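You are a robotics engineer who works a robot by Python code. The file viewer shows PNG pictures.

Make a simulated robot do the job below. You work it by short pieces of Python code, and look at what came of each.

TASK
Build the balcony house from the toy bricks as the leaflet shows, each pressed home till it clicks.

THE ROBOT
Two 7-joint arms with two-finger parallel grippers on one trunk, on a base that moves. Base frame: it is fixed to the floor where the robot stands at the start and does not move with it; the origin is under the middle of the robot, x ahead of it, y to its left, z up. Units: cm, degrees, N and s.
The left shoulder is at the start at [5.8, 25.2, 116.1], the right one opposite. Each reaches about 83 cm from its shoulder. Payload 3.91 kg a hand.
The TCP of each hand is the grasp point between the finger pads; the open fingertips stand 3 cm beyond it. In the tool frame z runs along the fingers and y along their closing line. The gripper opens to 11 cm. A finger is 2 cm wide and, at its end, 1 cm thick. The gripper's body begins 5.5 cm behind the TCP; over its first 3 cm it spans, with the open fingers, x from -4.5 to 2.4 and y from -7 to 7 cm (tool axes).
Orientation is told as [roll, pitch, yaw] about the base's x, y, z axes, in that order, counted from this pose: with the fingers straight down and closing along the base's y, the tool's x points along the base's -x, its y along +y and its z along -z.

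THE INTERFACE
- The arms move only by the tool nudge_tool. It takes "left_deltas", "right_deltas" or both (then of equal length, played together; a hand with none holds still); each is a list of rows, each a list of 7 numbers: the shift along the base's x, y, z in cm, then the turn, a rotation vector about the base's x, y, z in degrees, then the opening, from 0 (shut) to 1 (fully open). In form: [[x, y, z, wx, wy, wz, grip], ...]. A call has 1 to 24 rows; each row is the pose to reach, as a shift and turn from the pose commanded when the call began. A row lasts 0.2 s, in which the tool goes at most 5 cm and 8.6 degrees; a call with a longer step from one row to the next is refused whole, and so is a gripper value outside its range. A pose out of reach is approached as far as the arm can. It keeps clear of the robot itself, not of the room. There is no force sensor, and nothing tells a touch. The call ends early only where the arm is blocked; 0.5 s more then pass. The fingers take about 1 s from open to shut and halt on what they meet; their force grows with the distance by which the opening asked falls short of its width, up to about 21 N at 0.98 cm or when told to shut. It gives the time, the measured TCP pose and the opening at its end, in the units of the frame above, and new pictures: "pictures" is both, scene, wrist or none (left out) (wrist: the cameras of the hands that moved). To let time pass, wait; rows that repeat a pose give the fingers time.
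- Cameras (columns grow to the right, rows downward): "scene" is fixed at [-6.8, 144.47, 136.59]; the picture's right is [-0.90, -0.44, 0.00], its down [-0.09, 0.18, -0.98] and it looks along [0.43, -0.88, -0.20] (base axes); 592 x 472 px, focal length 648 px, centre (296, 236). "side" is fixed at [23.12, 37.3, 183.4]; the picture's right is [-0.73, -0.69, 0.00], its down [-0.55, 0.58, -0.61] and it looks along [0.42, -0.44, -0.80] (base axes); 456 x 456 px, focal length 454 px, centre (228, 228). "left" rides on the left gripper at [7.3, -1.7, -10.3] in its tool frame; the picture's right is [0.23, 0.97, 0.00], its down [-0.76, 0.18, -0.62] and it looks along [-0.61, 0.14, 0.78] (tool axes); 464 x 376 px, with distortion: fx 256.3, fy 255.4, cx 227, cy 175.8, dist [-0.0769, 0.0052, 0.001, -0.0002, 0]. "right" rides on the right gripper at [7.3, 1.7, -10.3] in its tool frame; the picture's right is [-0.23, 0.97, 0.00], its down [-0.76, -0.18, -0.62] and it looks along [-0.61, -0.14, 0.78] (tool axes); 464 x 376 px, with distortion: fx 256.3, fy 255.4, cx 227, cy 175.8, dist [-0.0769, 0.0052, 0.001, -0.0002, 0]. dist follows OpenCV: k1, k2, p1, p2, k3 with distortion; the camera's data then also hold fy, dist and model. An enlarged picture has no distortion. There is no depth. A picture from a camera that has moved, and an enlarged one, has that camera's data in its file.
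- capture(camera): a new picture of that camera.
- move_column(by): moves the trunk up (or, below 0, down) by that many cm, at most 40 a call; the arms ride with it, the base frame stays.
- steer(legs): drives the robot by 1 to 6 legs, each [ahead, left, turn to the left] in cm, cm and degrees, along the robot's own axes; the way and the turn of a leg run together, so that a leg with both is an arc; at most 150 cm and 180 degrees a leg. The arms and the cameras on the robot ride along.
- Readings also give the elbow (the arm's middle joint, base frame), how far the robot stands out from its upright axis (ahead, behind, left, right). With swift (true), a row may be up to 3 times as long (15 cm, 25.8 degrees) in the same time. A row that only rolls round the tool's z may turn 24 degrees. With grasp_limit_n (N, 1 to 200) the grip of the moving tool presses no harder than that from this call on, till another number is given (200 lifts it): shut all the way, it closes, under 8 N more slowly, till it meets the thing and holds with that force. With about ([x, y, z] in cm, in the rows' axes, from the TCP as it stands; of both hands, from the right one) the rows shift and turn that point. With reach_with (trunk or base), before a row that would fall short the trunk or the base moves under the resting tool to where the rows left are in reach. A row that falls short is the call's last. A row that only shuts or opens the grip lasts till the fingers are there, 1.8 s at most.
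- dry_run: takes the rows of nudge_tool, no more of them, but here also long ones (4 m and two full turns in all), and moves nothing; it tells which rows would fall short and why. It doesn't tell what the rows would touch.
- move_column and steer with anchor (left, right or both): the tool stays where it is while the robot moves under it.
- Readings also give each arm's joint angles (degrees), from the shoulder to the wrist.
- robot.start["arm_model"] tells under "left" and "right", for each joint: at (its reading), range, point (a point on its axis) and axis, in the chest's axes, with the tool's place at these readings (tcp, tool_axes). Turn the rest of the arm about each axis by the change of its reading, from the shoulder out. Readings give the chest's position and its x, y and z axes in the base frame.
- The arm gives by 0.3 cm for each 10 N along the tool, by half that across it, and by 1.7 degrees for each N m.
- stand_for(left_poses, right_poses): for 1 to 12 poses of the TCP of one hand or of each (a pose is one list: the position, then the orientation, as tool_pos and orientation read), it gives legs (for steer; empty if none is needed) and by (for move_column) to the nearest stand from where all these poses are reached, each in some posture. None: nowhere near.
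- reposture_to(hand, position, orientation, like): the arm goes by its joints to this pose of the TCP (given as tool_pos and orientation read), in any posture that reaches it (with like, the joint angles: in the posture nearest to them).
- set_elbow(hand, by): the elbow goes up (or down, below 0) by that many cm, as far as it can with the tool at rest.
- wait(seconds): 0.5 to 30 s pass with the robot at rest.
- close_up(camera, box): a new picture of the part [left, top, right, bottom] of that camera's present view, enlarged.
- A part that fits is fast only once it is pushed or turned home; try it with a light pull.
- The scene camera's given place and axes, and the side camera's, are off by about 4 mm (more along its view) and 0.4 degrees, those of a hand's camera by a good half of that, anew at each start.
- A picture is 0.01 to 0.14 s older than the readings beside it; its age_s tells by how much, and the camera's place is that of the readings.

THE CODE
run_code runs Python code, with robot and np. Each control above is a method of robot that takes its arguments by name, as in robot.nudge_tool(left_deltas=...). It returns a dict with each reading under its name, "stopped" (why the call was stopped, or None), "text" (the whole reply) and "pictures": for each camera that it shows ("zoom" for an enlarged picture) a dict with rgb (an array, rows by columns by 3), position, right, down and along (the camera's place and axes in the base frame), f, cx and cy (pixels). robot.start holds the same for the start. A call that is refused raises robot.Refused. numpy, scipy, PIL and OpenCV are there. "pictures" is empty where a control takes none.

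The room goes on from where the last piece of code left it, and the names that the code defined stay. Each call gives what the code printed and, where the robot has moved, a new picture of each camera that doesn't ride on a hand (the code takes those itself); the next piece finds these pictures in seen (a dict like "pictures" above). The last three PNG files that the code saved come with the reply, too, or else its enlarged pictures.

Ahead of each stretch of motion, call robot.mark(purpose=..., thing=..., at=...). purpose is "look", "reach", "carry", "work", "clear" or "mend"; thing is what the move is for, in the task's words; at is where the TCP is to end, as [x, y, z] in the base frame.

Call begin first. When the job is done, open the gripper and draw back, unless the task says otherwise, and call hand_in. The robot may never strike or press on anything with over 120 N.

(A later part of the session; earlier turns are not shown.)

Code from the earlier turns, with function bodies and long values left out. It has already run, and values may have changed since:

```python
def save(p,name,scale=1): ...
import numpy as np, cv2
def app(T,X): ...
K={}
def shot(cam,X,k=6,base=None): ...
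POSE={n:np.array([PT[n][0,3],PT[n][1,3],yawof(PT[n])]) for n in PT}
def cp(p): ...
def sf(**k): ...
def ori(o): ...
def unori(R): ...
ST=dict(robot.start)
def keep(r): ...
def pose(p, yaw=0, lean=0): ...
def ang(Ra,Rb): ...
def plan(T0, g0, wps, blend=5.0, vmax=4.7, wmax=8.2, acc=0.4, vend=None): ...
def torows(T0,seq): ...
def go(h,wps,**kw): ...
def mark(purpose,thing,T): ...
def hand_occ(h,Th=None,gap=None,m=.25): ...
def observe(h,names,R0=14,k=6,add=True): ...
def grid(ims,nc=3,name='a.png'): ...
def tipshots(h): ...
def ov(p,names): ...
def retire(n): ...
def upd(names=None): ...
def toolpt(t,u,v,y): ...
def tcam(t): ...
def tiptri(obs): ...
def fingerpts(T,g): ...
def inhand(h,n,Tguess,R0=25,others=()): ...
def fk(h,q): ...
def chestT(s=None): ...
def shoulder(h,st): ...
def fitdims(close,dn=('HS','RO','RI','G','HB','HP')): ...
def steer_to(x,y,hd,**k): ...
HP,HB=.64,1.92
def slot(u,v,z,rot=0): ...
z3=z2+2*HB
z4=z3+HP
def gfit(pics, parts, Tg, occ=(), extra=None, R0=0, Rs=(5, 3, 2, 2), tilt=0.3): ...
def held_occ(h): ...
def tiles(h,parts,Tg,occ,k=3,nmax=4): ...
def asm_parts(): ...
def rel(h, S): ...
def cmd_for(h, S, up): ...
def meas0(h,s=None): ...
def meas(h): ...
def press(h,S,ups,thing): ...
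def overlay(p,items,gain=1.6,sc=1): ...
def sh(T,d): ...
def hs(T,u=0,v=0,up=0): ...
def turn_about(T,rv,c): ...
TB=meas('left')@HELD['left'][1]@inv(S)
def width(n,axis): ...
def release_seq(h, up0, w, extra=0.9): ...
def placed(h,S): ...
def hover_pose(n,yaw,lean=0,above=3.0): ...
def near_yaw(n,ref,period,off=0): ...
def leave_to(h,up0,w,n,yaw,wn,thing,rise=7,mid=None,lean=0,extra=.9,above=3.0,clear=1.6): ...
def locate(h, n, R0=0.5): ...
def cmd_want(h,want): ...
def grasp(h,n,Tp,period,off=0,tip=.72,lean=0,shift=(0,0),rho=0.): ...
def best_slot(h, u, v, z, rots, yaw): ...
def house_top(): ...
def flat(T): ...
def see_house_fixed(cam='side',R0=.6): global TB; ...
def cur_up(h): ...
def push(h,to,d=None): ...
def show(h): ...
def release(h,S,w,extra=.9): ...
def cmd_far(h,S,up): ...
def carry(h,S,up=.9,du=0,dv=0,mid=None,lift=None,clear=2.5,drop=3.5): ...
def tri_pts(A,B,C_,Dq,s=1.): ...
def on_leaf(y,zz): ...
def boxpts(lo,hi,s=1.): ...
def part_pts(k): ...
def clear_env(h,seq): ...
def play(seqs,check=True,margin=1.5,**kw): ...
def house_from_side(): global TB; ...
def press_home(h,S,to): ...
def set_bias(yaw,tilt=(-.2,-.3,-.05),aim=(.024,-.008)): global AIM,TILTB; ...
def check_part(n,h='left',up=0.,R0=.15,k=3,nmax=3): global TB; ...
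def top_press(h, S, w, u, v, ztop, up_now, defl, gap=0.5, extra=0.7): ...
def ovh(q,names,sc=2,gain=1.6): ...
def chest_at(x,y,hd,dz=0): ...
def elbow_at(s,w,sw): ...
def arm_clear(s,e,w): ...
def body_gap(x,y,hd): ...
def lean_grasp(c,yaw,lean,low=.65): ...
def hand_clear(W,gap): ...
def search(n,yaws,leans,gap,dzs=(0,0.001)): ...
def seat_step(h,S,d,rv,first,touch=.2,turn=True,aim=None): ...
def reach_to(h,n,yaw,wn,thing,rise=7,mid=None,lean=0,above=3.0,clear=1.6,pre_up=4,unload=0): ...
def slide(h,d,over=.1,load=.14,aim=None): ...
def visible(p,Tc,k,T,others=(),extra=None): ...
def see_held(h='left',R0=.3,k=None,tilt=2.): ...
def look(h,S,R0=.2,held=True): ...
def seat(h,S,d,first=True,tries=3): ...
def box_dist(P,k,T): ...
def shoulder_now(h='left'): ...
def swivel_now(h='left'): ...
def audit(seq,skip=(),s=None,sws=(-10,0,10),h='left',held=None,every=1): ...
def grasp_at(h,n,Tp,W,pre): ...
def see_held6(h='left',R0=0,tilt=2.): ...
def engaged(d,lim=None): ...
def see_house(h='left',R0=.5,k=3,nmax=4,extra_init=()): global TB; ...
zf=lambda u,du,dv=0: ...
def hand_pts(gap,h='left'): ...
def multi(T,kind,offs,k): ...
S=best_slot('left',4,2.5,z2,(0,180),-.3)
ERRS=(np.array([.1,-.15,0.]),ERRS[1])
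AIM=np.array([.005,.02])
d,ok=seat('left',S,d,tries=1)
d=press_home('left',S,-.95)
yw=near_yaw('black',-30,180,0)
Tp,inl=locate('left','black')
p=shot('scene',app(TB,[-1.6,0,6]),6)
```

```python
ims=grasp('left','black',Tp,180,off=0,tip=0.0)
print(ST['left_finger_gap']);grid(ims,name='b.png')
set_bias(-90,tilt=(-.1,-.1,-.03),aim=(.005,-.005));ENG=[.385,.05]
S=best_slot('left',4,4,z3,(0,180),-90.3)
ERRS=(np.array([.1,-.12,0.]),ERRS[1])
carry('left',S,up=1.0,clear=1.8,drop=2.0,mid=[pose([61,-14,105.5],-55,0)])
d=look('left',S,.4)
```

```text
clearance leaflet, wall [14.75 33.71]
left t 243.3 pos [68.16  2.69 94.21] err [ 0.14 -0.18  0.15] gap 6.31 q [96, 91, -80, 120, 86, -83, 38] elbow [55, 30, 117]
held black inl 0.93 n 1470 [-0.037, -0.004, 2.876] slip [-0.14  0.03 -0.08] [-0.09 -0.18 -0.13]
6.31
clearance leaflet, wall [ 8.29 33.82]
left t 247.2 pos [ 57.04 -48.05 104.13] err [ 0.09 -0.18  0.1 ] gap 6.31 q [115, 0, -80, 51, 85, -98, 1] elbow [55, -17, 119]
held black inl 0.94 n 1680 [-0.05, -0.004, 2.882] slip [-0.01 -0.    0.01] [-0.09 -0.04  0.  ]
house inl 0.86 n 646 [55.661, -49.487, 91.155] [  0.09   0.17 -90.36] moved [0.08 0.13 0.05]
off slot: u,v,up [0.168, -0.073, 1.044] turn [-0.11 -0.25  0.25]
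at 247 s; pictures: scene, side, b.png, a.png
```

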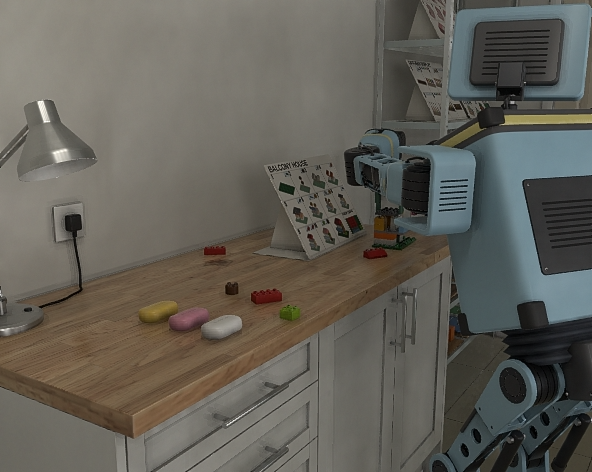

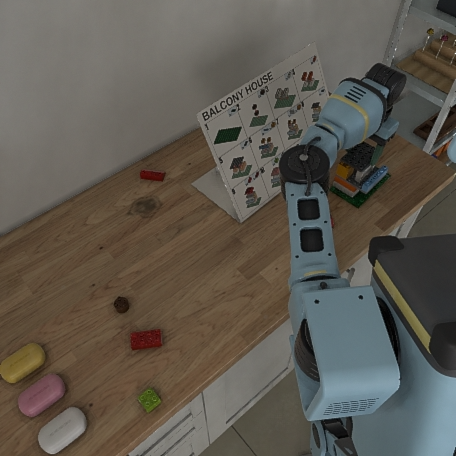

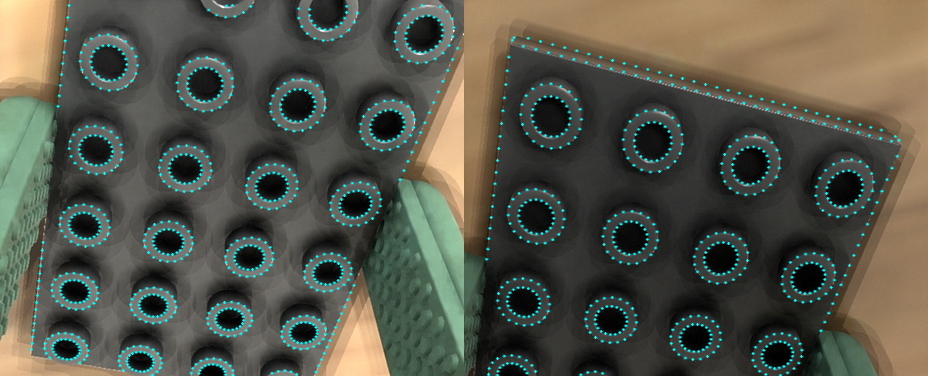

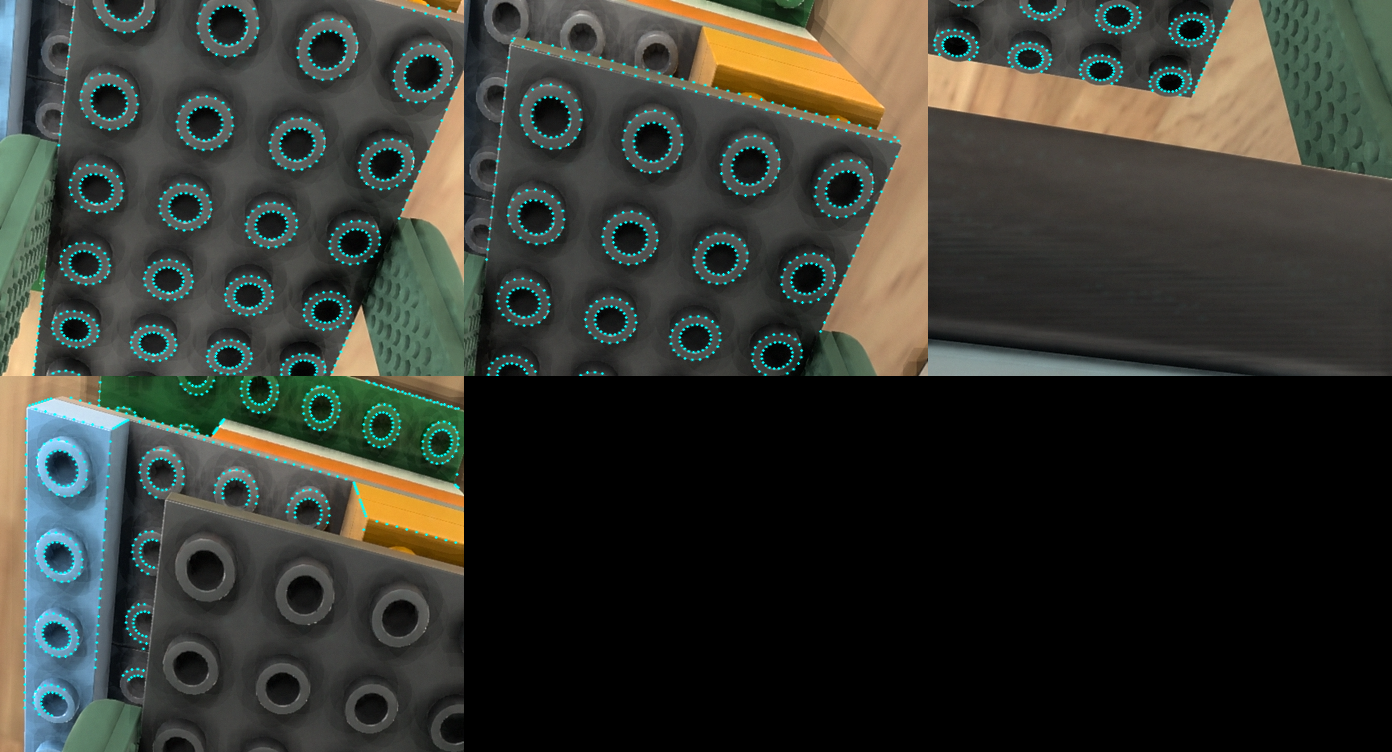

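```python
d,ok=seat('left',S,d,tries=1);print(ok)
p=shot('scene',app(TB@S,[0,0,0]),6);save(p,'c.png',2)
```

```text
left t 248.3 pos [ 56.99 -47.76 103.5 ] err [-0.18 -0.29  0.36] gap 6.31 q [114, 0, -80, 52, 85, -98, 1] elbow [55, -17, 118]
house inl 0.87 n 729 [55.432, -49.609, 91.193] [  0.02   0.11 -90.35] moved [-0.23 -0.12  0.04]
off slot: u,v,up [0.038, -0.078, 0.418] turn [-0.11 -0.35 -0.27]
False
at 248 s; pictures: scene, side, a.png, c.png
```

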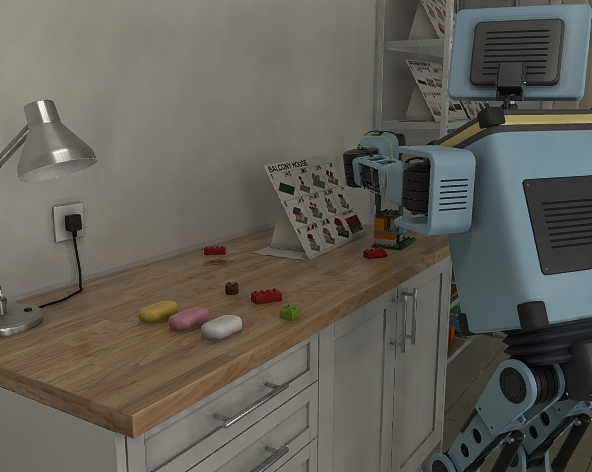

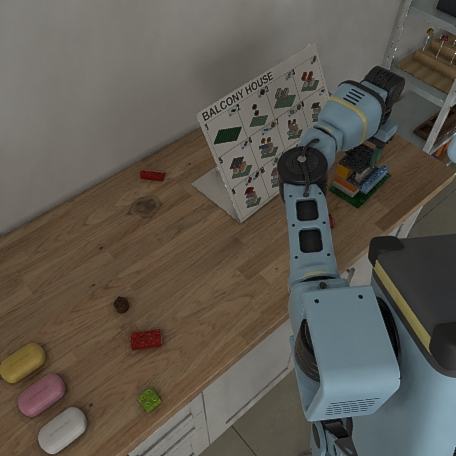

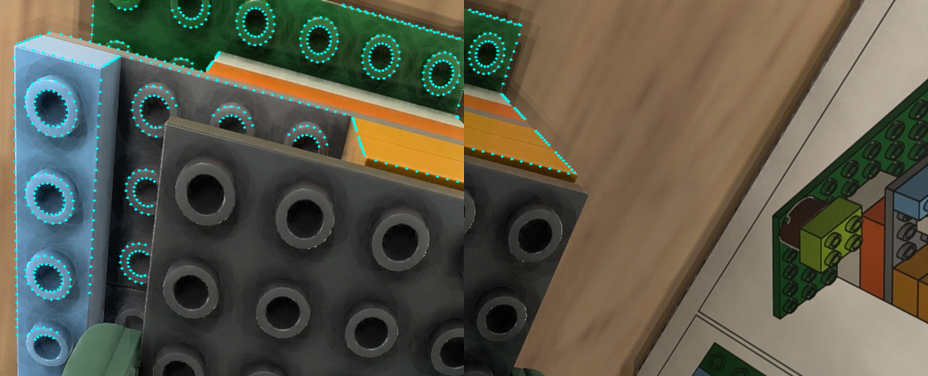

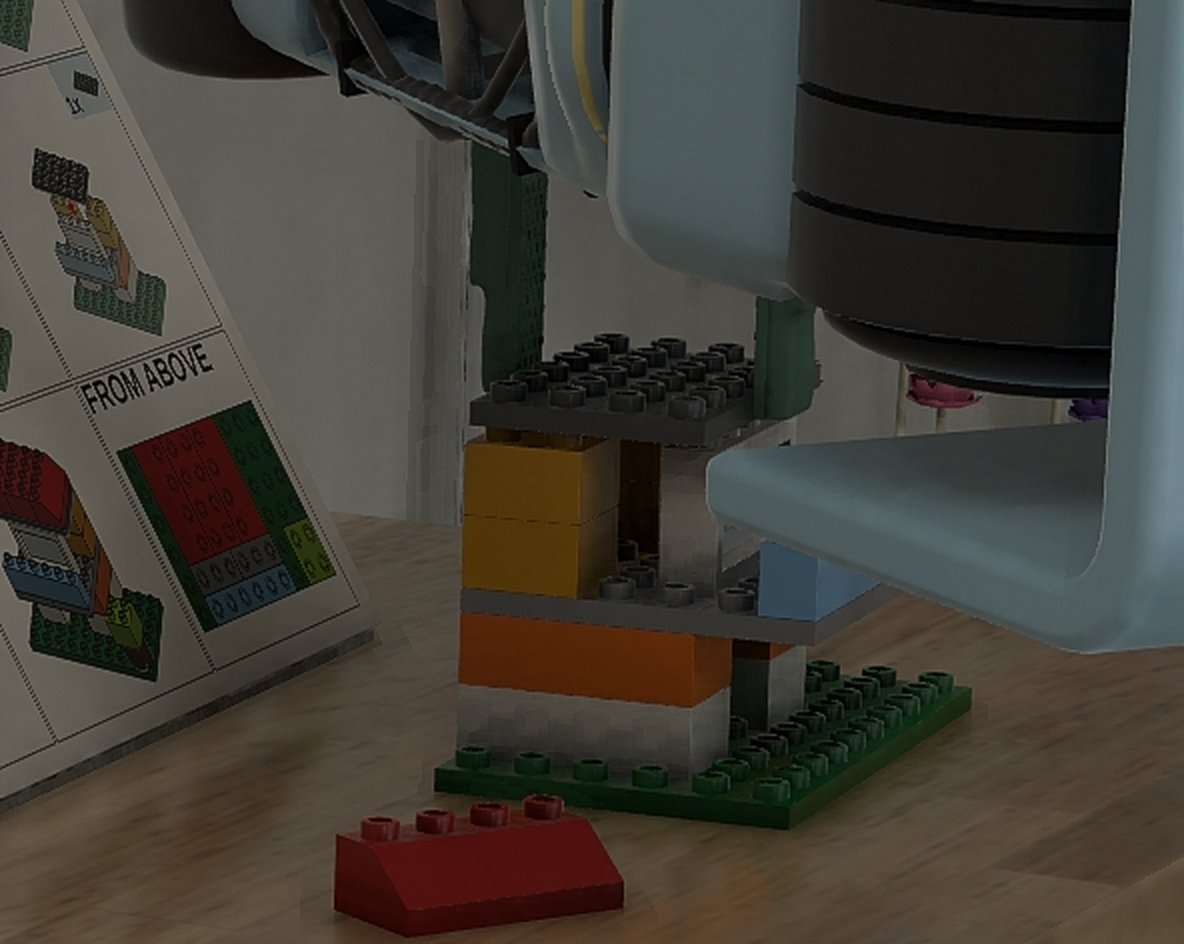

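```python
slide('left',d,aim=AIM)
d=look('left',S,.2,held=True);print(engaged(d))
p=shot('scene',app(TB@S,[0,0,0]),6);save(p,'c.png',2)
```

```text
left t 249.5 pos [ 57.19 -47.77 103.39] err [-0.13 -0.26  0.32] gap 6.31 q [114, 1, -80, 52, 85, -98, 1] elbow [55, -17, 118]
held black inl 0.94 n 1681 [-0.051, -0.004, 2.884] slip [-0.  0.  0.] [ 0.   -0.03  0.  ]
house inl 0.87 n 704 [55.559, -49.566, 91.206] [  0.06   0.08 -90.59] moved [0.13 0.04 0.01]
off slot: u,v,up [-0.02, 0.012, 0.35] turn [-0.1  -0.38 -0.03]
True
at 250 s; pictures: scene, side, a.png, c.png
```

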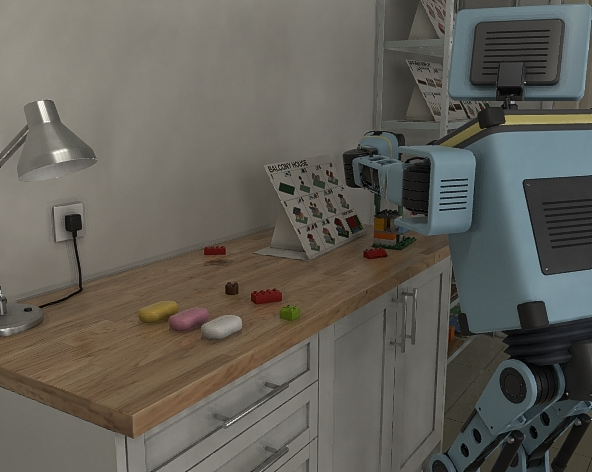

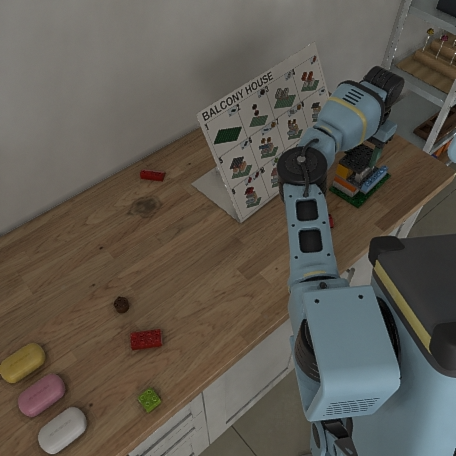

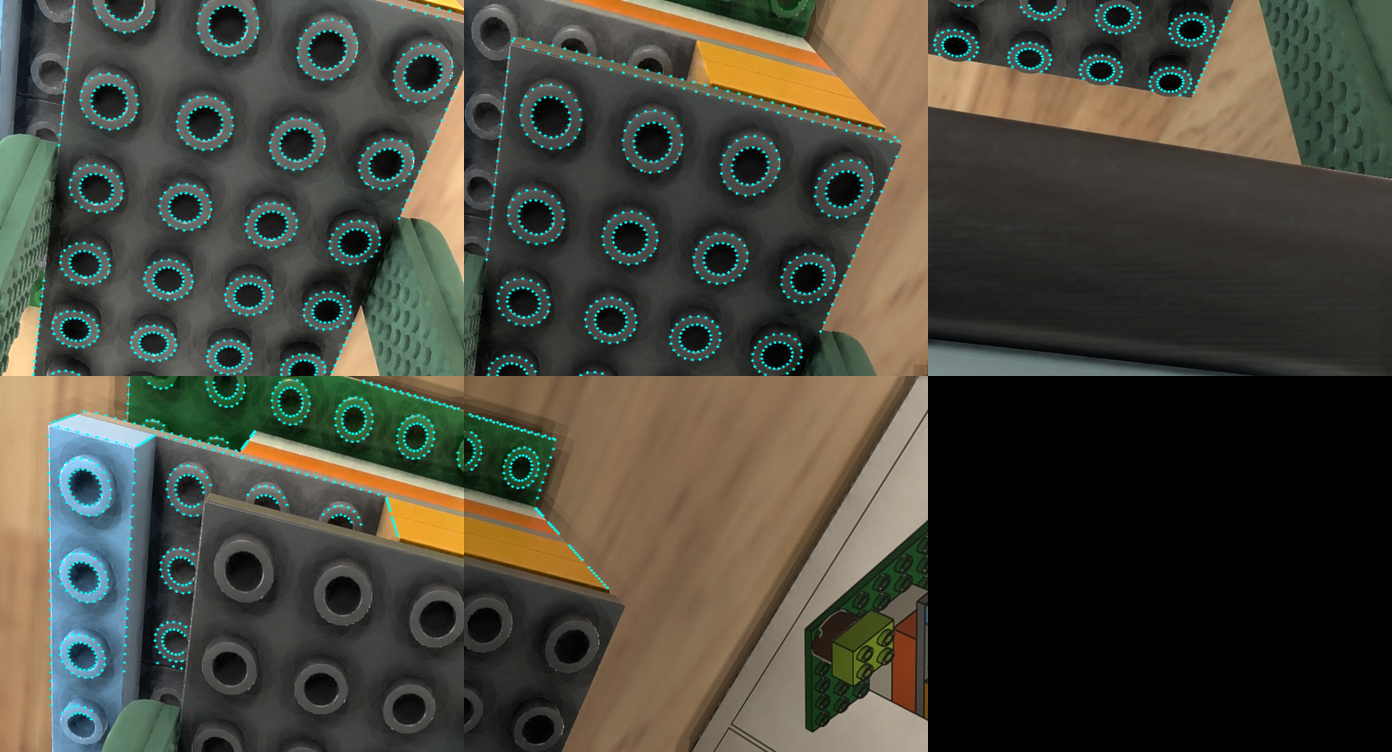

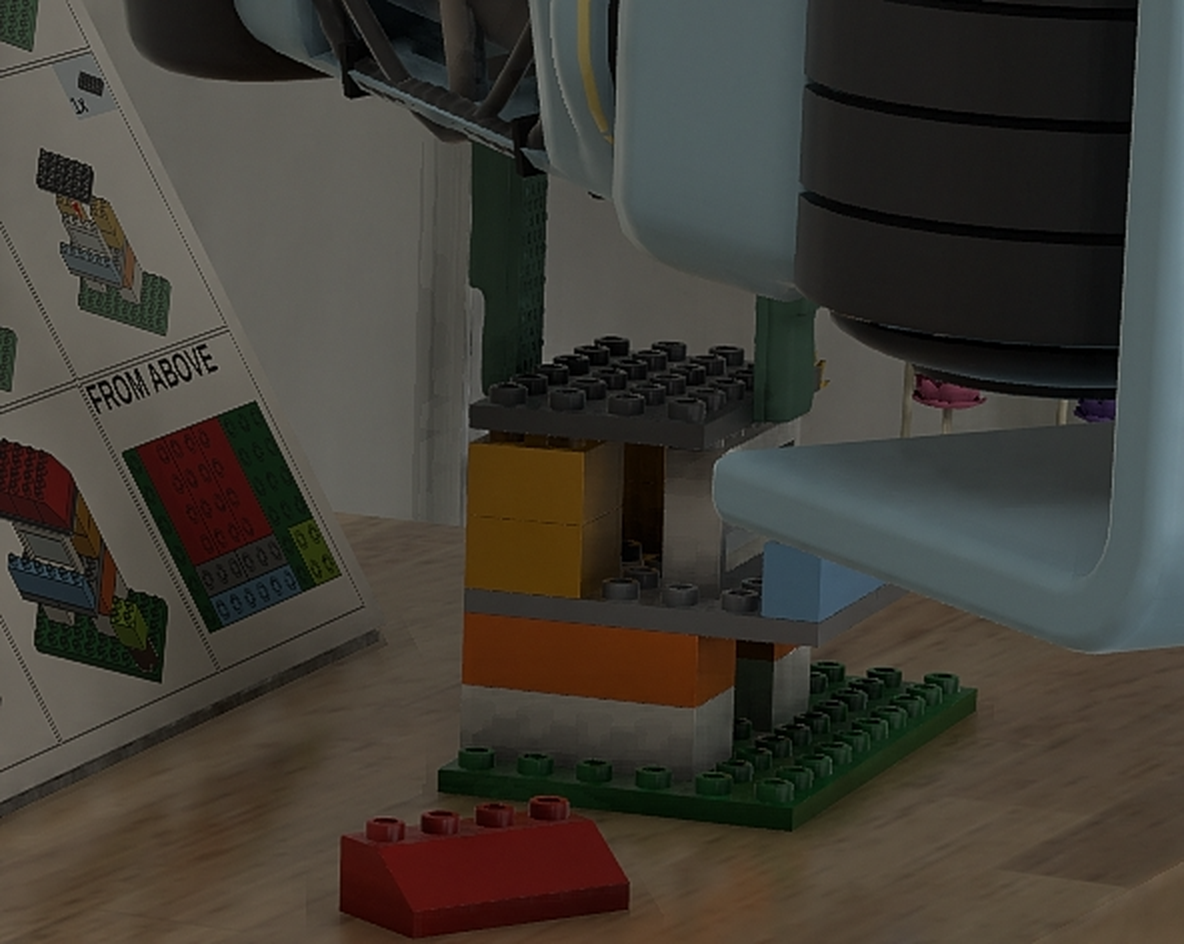

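```python
d=press_home('left',S,-.5)
p=shot('scene',app(TB@S,[0,0,0]),6);save(p,'c.png',2)
```

```text
left t 250.3 pos [ 57.2  -47.76 103.36] err [-0.01 -0.22  0.96] gap 6.31 q [114, 1, -80, 52, 85, -98, 1] elbow [55, -17, 118]
held black inl 0.94 n 1681 [-0.051, -0.004, 2.884] slip [ 0. -0. -0.] [-0.  0.  0.]
house inl 0.87 n 705 [55.667, -49.504, 91.191] [ -0.04   0.19 -90.59] moved [ 0.11  0.06 -0.01]
off slot: u,v,up [-0.019, 0.011, 0.318] turn [ 0.01 -0.52 -0.04]
at 250 s; pictures: scene, side, a.png, c.png
```

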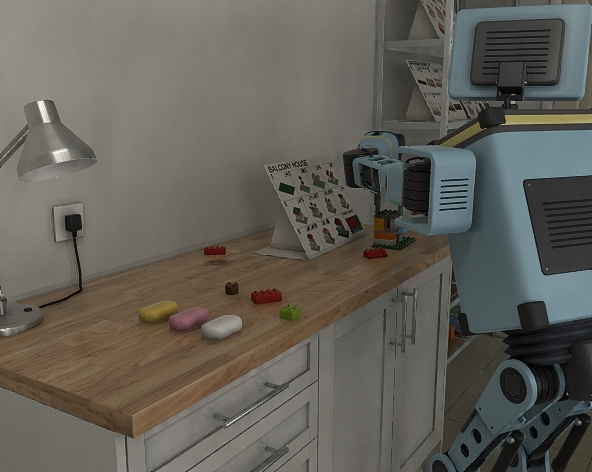

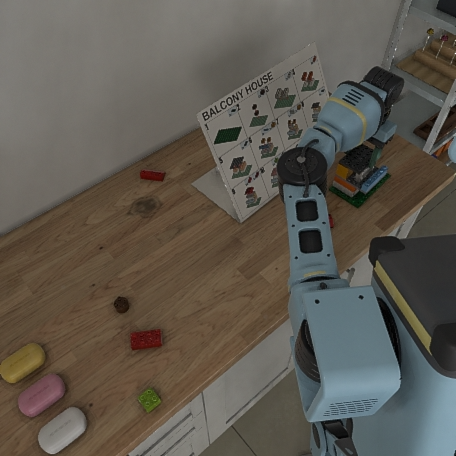

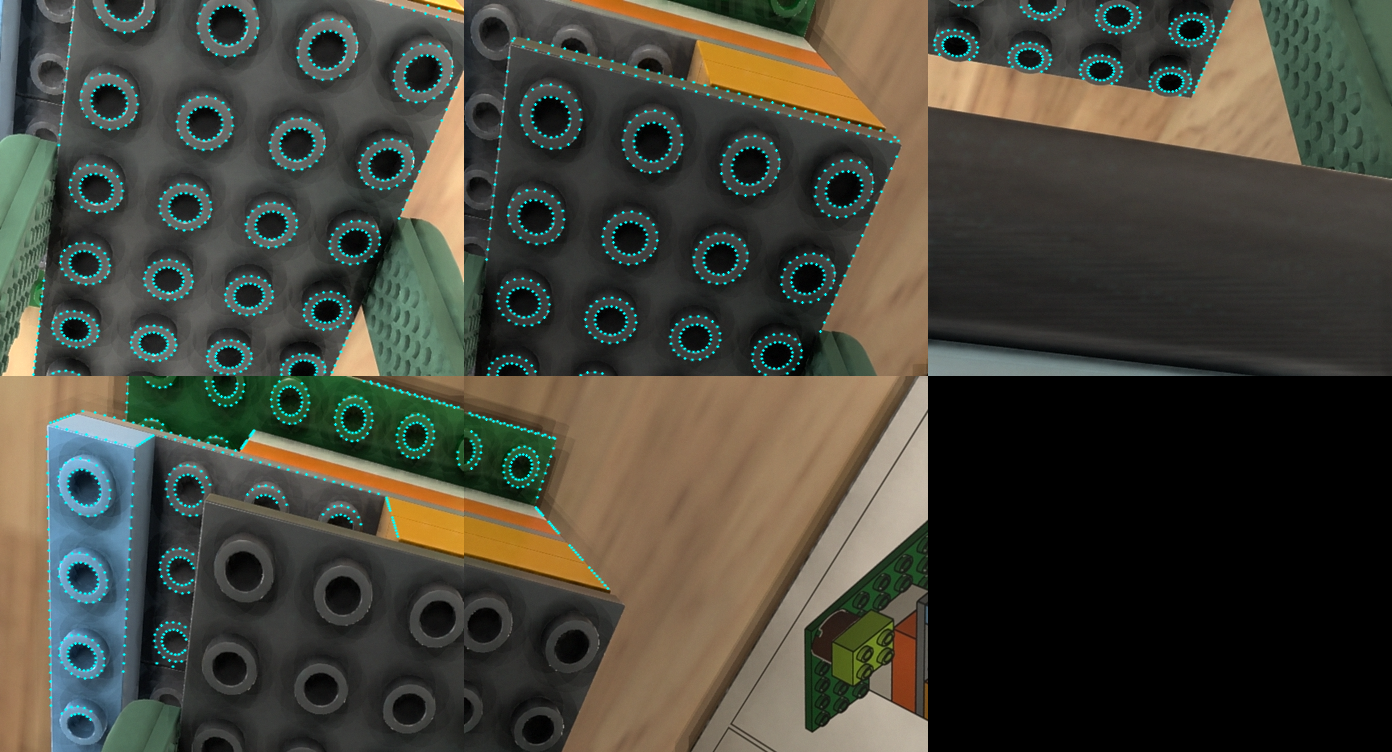

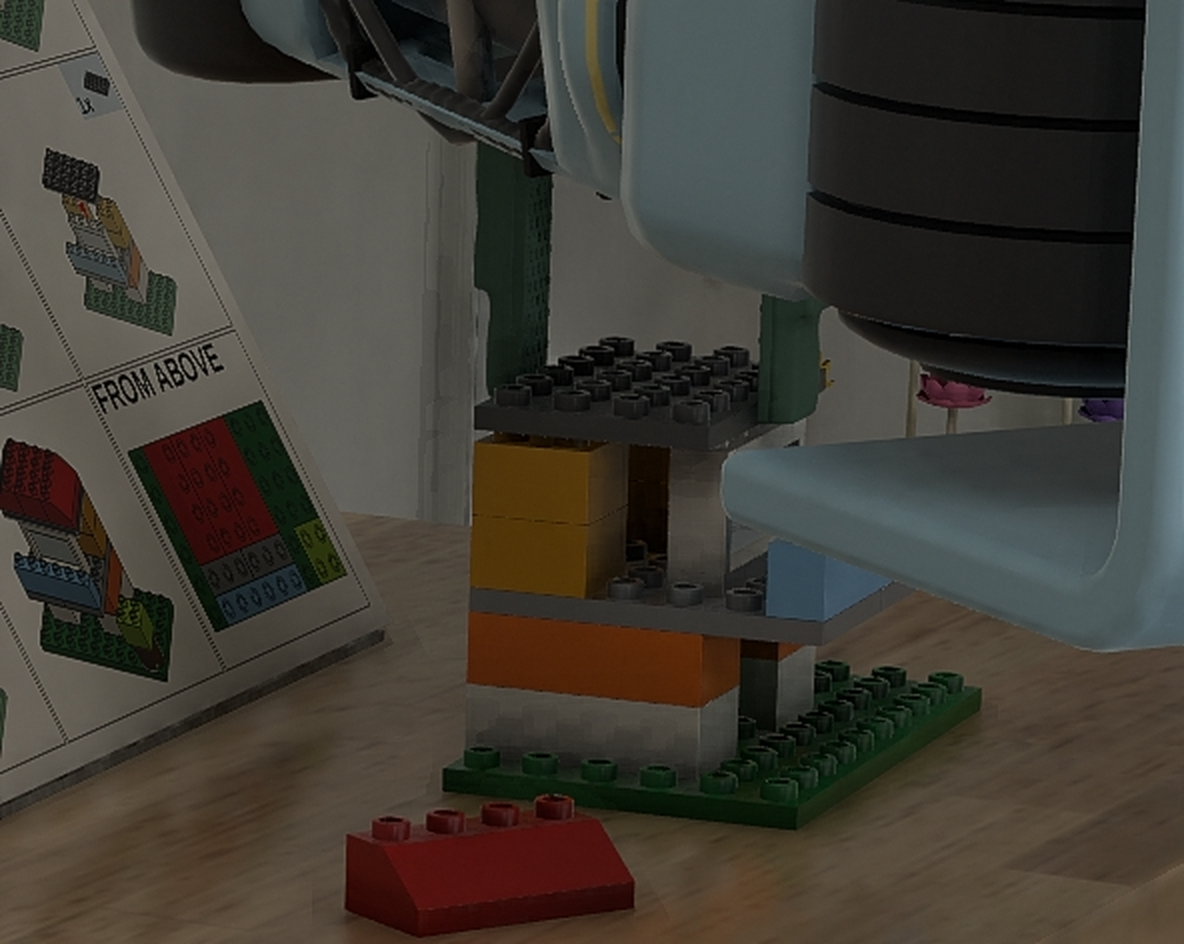

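```python
top_press('left',S,6.37,4,4.1,z3+HP+.42-.22,.32,2.35)
print(cur_up('left'))
dd=check_part('black',up=0.)
p=shot('scene',app(TB@S,[0,0,0]),6);save(p,'c.png',2)
```

```text
left t 254.7 pos [ 57.51 -47.88 104.06] err [ 0.14 -0.31  2.39] gap 0.61 q [116, 1, -82, 51, 87, -98, 0] elbow [55, -17, 119]
-2.3499999999999943
black rest inl 0.93 (828) part inl 0.91 (532) off [-0.016, -0.008, 0.004] [-0.07 -0.38 -0.05]
at 255 s; pictures: scene, side, a.png, c.png
```

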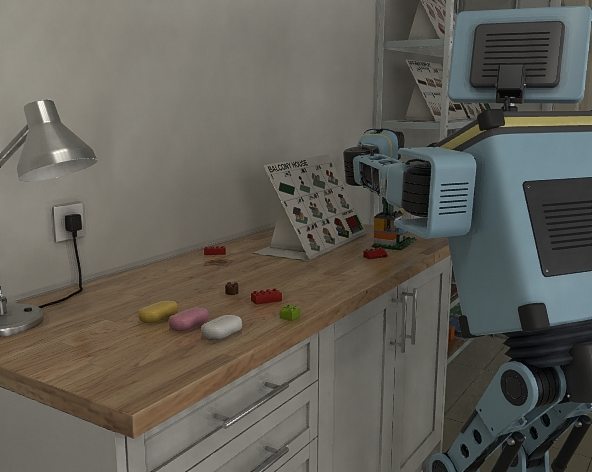

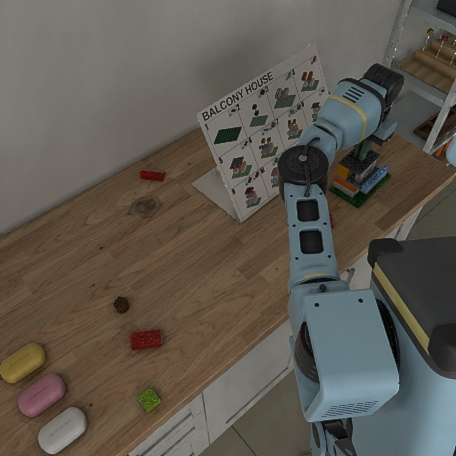

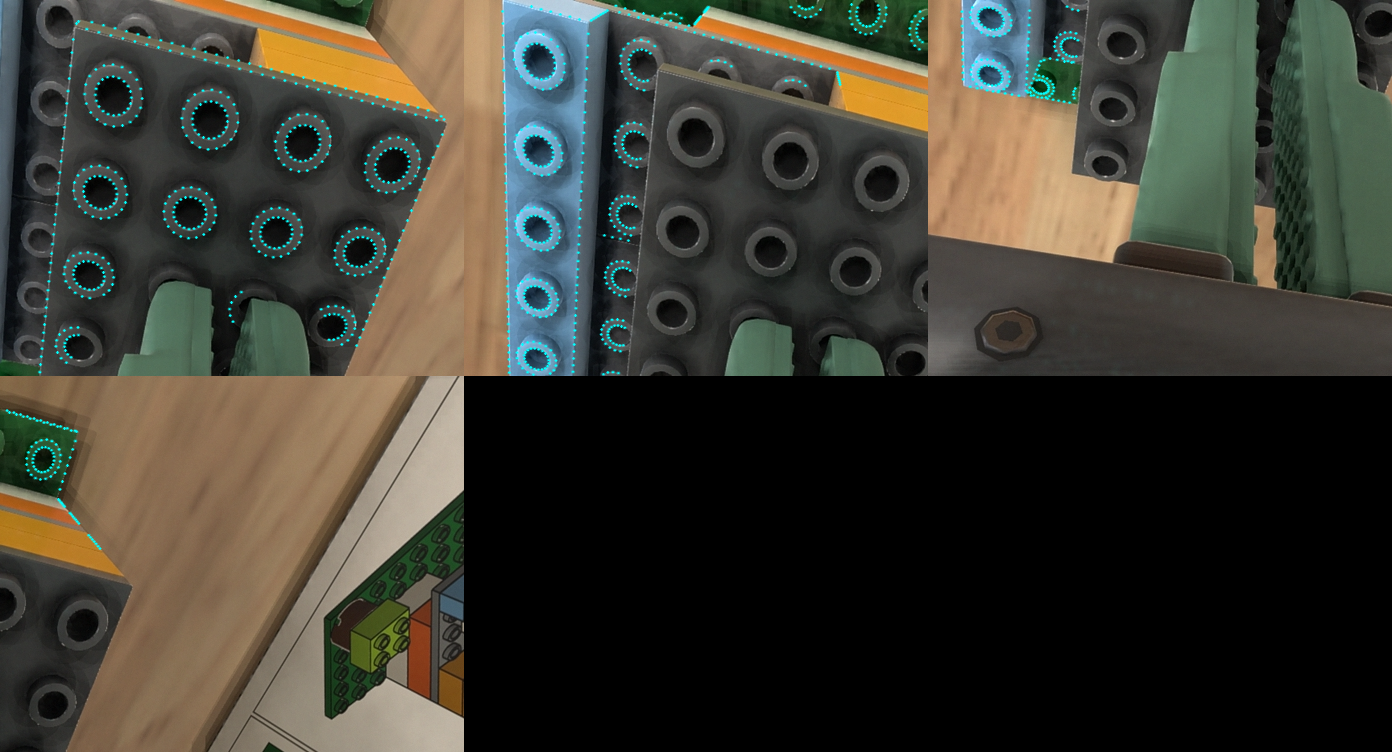

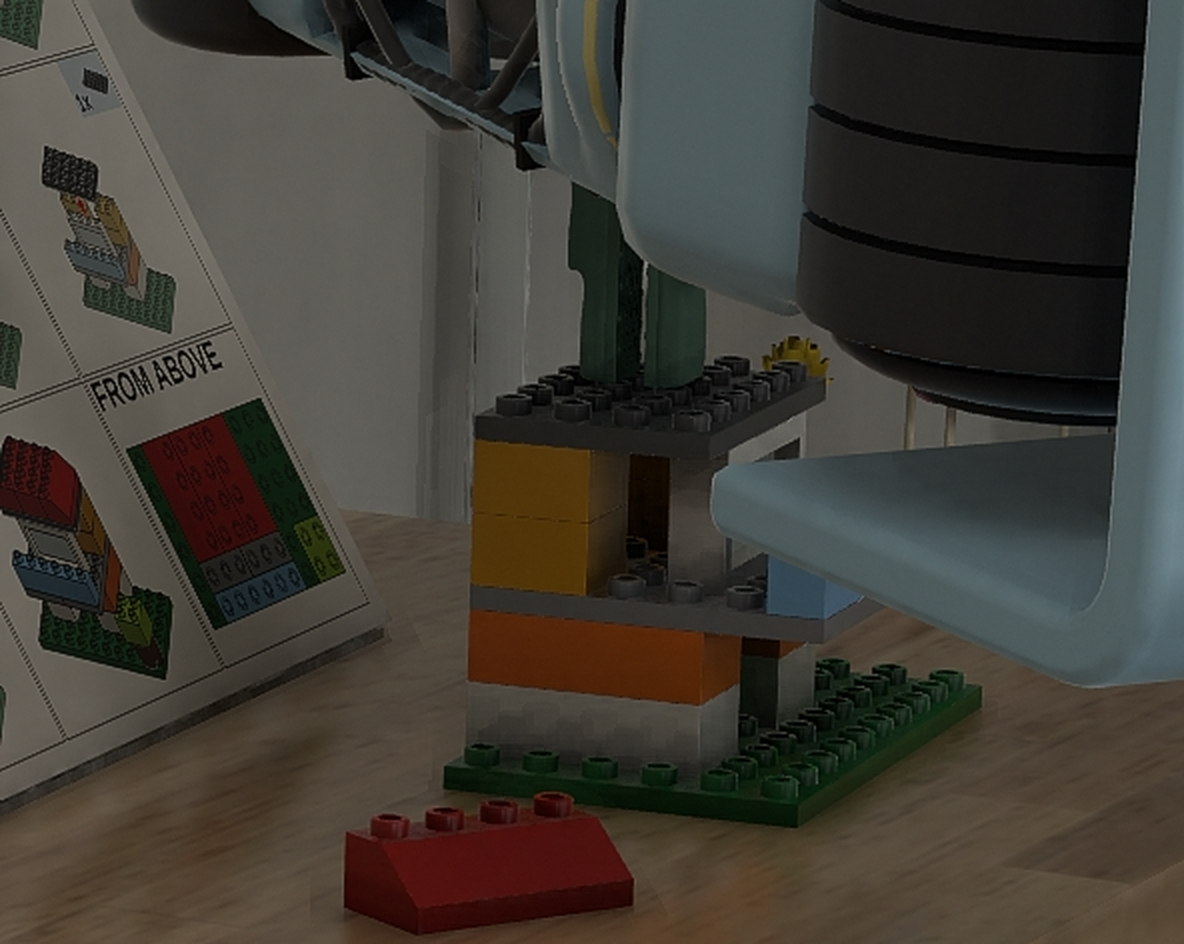

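```python
print(K['red'],K['slopeA'],K['round'],K['lime'])
yw=near_yaw('red',-40,180,90);print(yw)
reach_to('left','red',yw,6.4,'red 2x4 brick',rise=3.0,mid=[pose([60,-12,105.5],-62,0)],unload=2.35)
Tp,inl=locate('left','red')
house_from_side()
p=shot('side',app(TB,[-1.6,0,6]),6);save(p,'s.png',2)
```

```text
('brick', 4, 2) ('slope', 4, 2) ('round', 2, 2) ('brick', 2, 2)
-37.93948472796659
clearance leaflet, wall [10.7  39.18]
left t 259.2 pos [63.11 20.42 99.15] err [ 0.13 -0.21  0.  ] gap 8.02 q [107, 124, -84, 125, 94, -89, 4] elbow [38, 39, 119]
red inl 0.92 n 465 [63.333, 20.451, 91.044] -128.04 moved [ 0.14 -0.06 -0.01] -0.1
side house inl 0.92 [ 55.47 -49.65  91.05] -90.46 vs [ 55.7  -49.68  91.11] -90.7
at 259 s; pictures: scene, side, a.png, s.png
```

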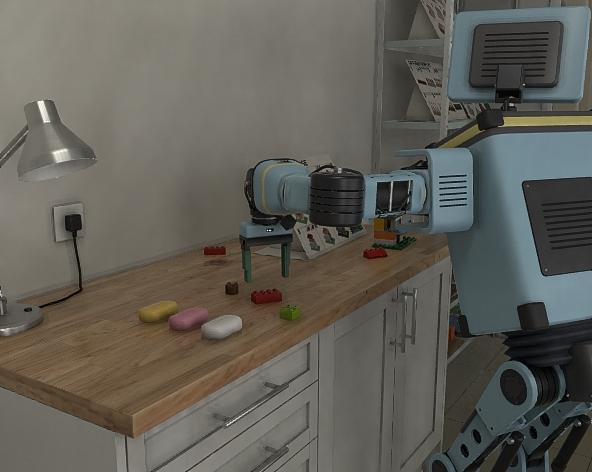

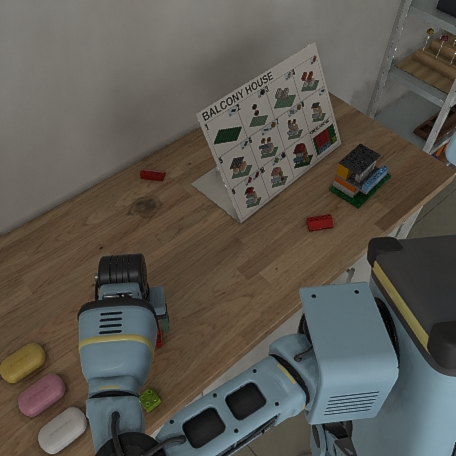

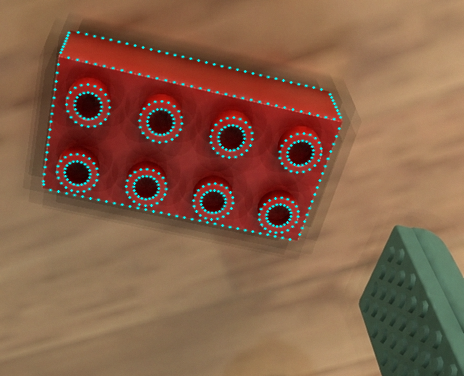

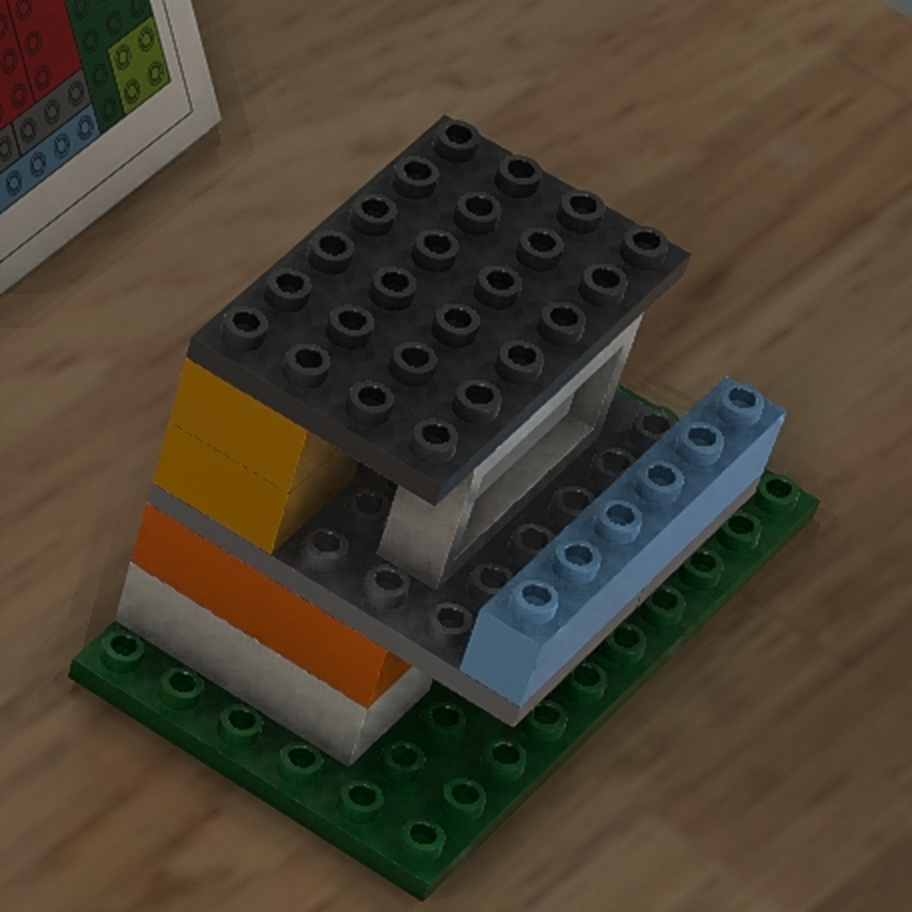

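```python
ims=grasp('left','red',Tp,180,off=90,tip=0.65)
print(ST['left_finger_gap'])
set_bias(-90,tilt=(-.2,-.3,-.05),aim=(.02,-.005));ENG=[.37,.05]
S=best_slot('left',4,4,z4,(90,270),-90.5)
ERRS=(np.array([.08,-.25,0.08]),ERRS[1])
carry('left',S,up=1.0,clear=1.8,drop=2.0,lift=6,mid=[pose([61,-12,105.5],-60,0)])
d=look('left',S,.4)
```

```text
clearance leaflet, wall [33.48 40.74]
left t 261.4 pos [63.18 20.61 94.83] err [ 0.09 -0.21  0.08] gap 6.27 q [107, 123, -92, 125, 88, -81, 5] elbow [38, 39, 119]
held red inl 0.89 n 434 [0.041, -0.001, 3.637] slip [ 0.08  0.03 -0.09] [-0.03  0.1   0.06]
6.27
clearance leaflet, wall [10.42 39.22]
left t 265.9 pos [ 56.91 -47.82 105.55] err [-0.12 -0.14  0.1 ] gap 6.27 q [116, 0, -79, 50, 86, -100, 1] elbow [54, -18, 119]
held red inl 0.92 n 434 [0.047, -0.015, 3.602] slip [ 0.01 -0.01 -0.04] [ 0.24 -0.19  0.17]
house inl 0.89 n 1476 [55.464, -49.453, 91.07] [ -0.04   0.   -90.56] moved [-0.07  0.13 -0.04]
off slot: u,v,up [0.027, -0.165, 1.096] turn [-0.57 -0.45  0.12]
at 266 s; pictures: scene, side, a.png
```

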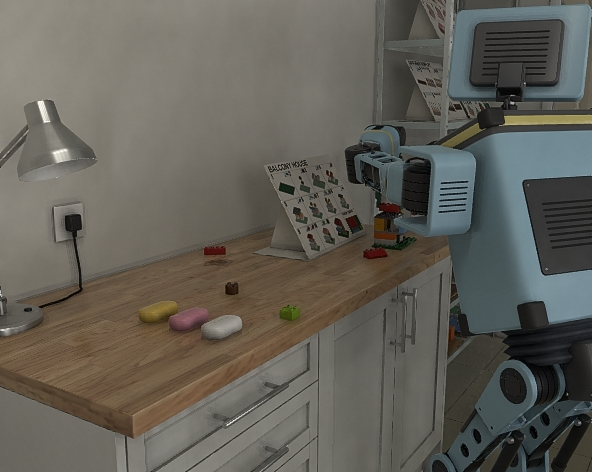

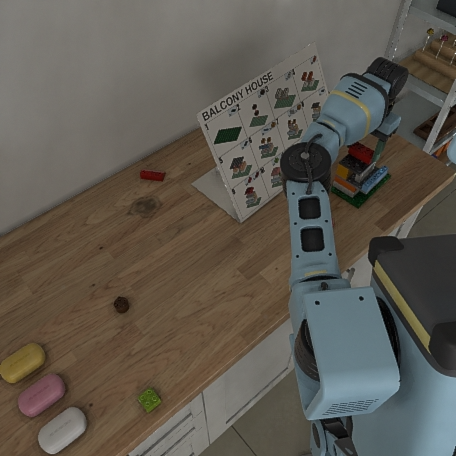

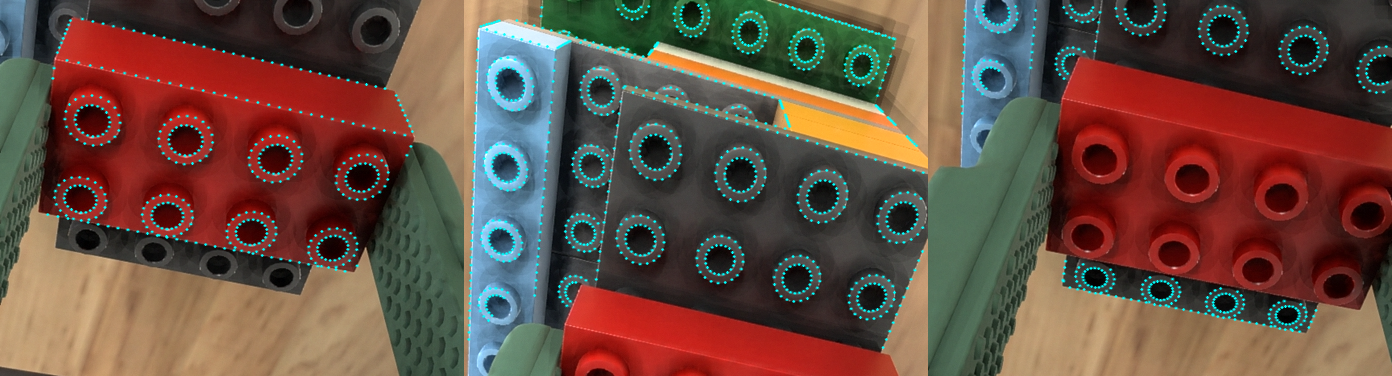

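```python
d,ok=seat('left',S,d,tries=2);print(ok)
p=shot('scene',app(TB@S,[0,0,0]),6);save(p,'c.png',2)
```

```text
left t 266.9 pos [ 57.19 -47.9  104.69] err [-0.1  -0.16  0.27] gap 6.27 q [116, 0, -80, 50, 85, -99, 1] elbow [55, -17, 119]
house inl 0.91 n 1615 [55.47, -49.506, 91.11] [ -0.08  -0.09 -90.37] moved [ 0.01 -0.05  0.04]
off slot: u,v,up [0.017, -0.009, 0.333] turn [-0.45 -0.52 -0.17]
True
at 267 s; pictures: scene, side, a.png, c.png
```

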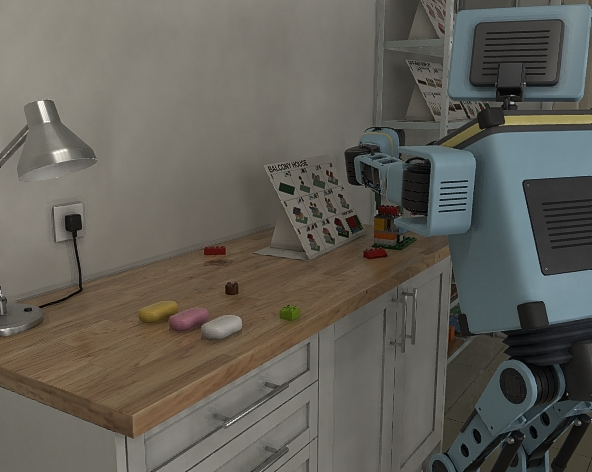

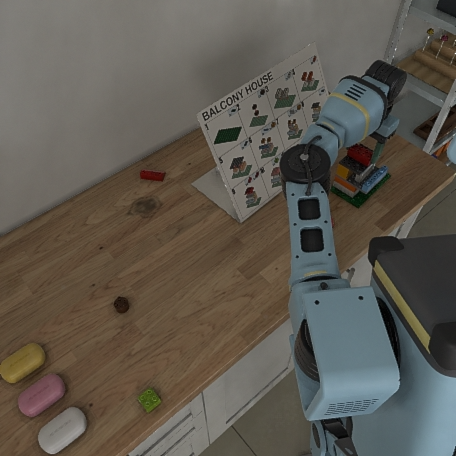

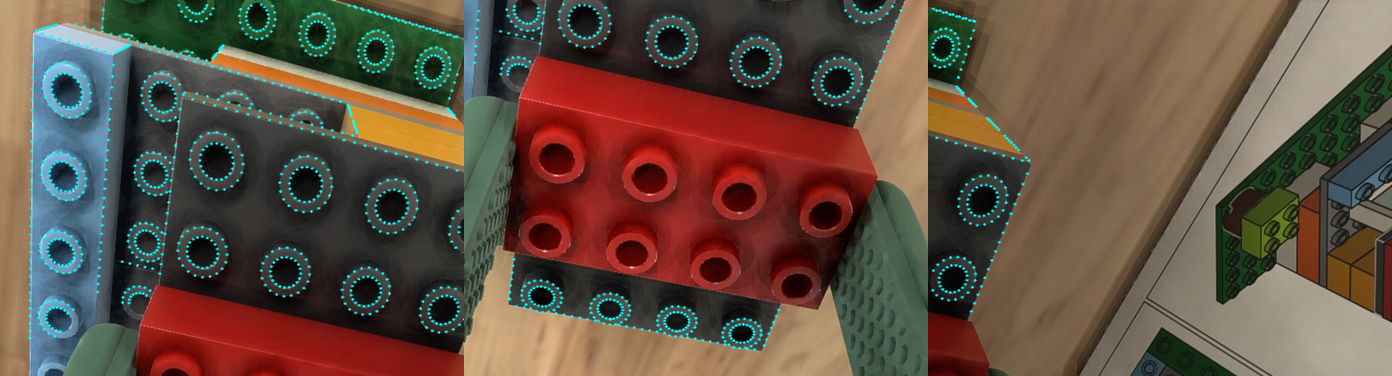

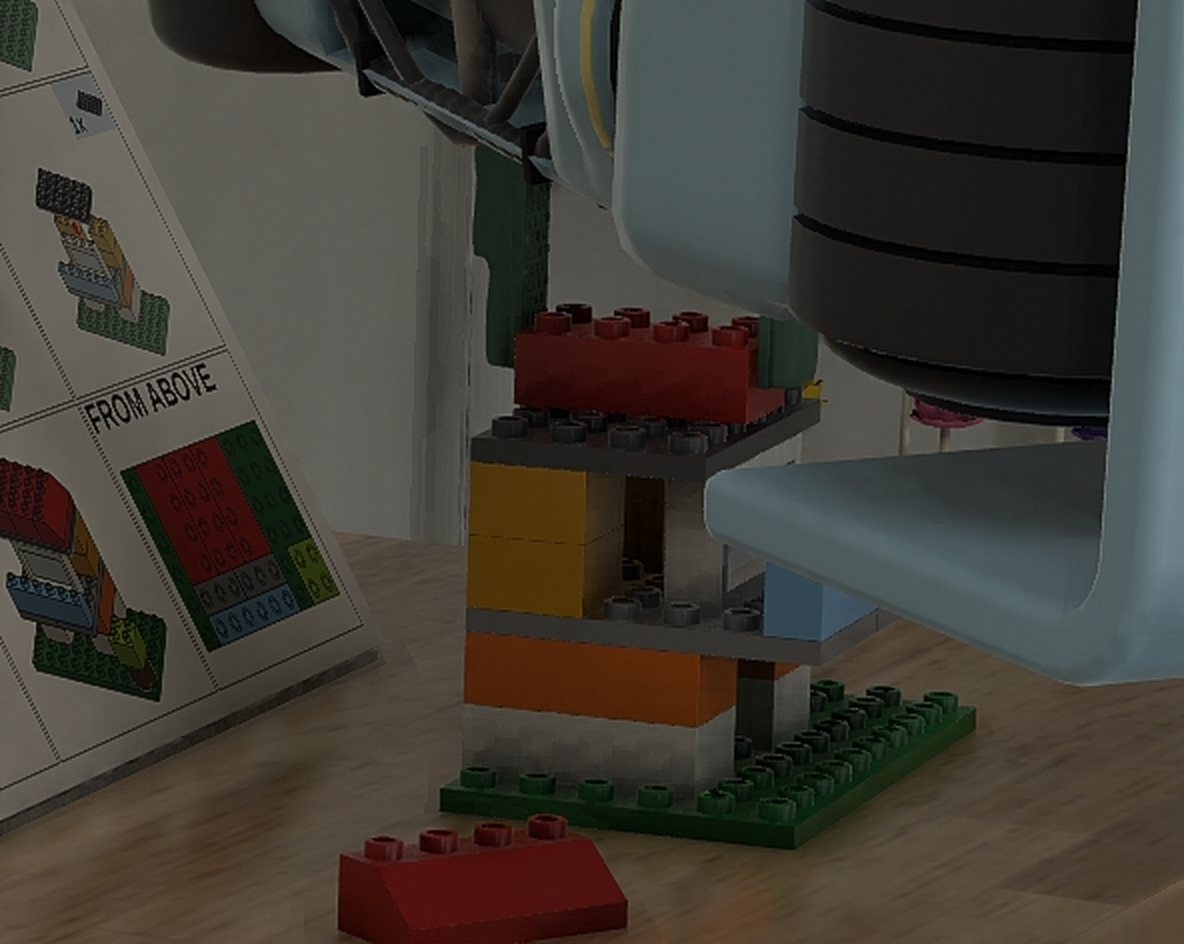

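```python
d=press_home('left',S,-1.45)
p=shot('scene',app(TB@S,[0,0,0]),6);save(p,'c.png',2)
```

```text
left t 268.5 pos [ 57.04 -47.93 104.19] err [-0.07 -0.19  1.59] gap 6.3 q [116, 0, -81, 51, 86, -98, 1] elbow [55, -18, 119]
held red inl 0.92 n 432 [0.044, -0.005, 3.433] slip [-0.    0.01 -0.17] [-0.2   0.42 -0.05]
house inl 0.91 n 1624 [55.529, -49.542, 91.295] [ -0.03  -0.   -90.33] moved [ 0.06 -0.04  0.19]
off slot: u,v,up [0.03, -0.001, -0.017] turn [-0.08 -0.61 -0.12]
at 268 s; pictures: scene, side, a.png, c.png
```

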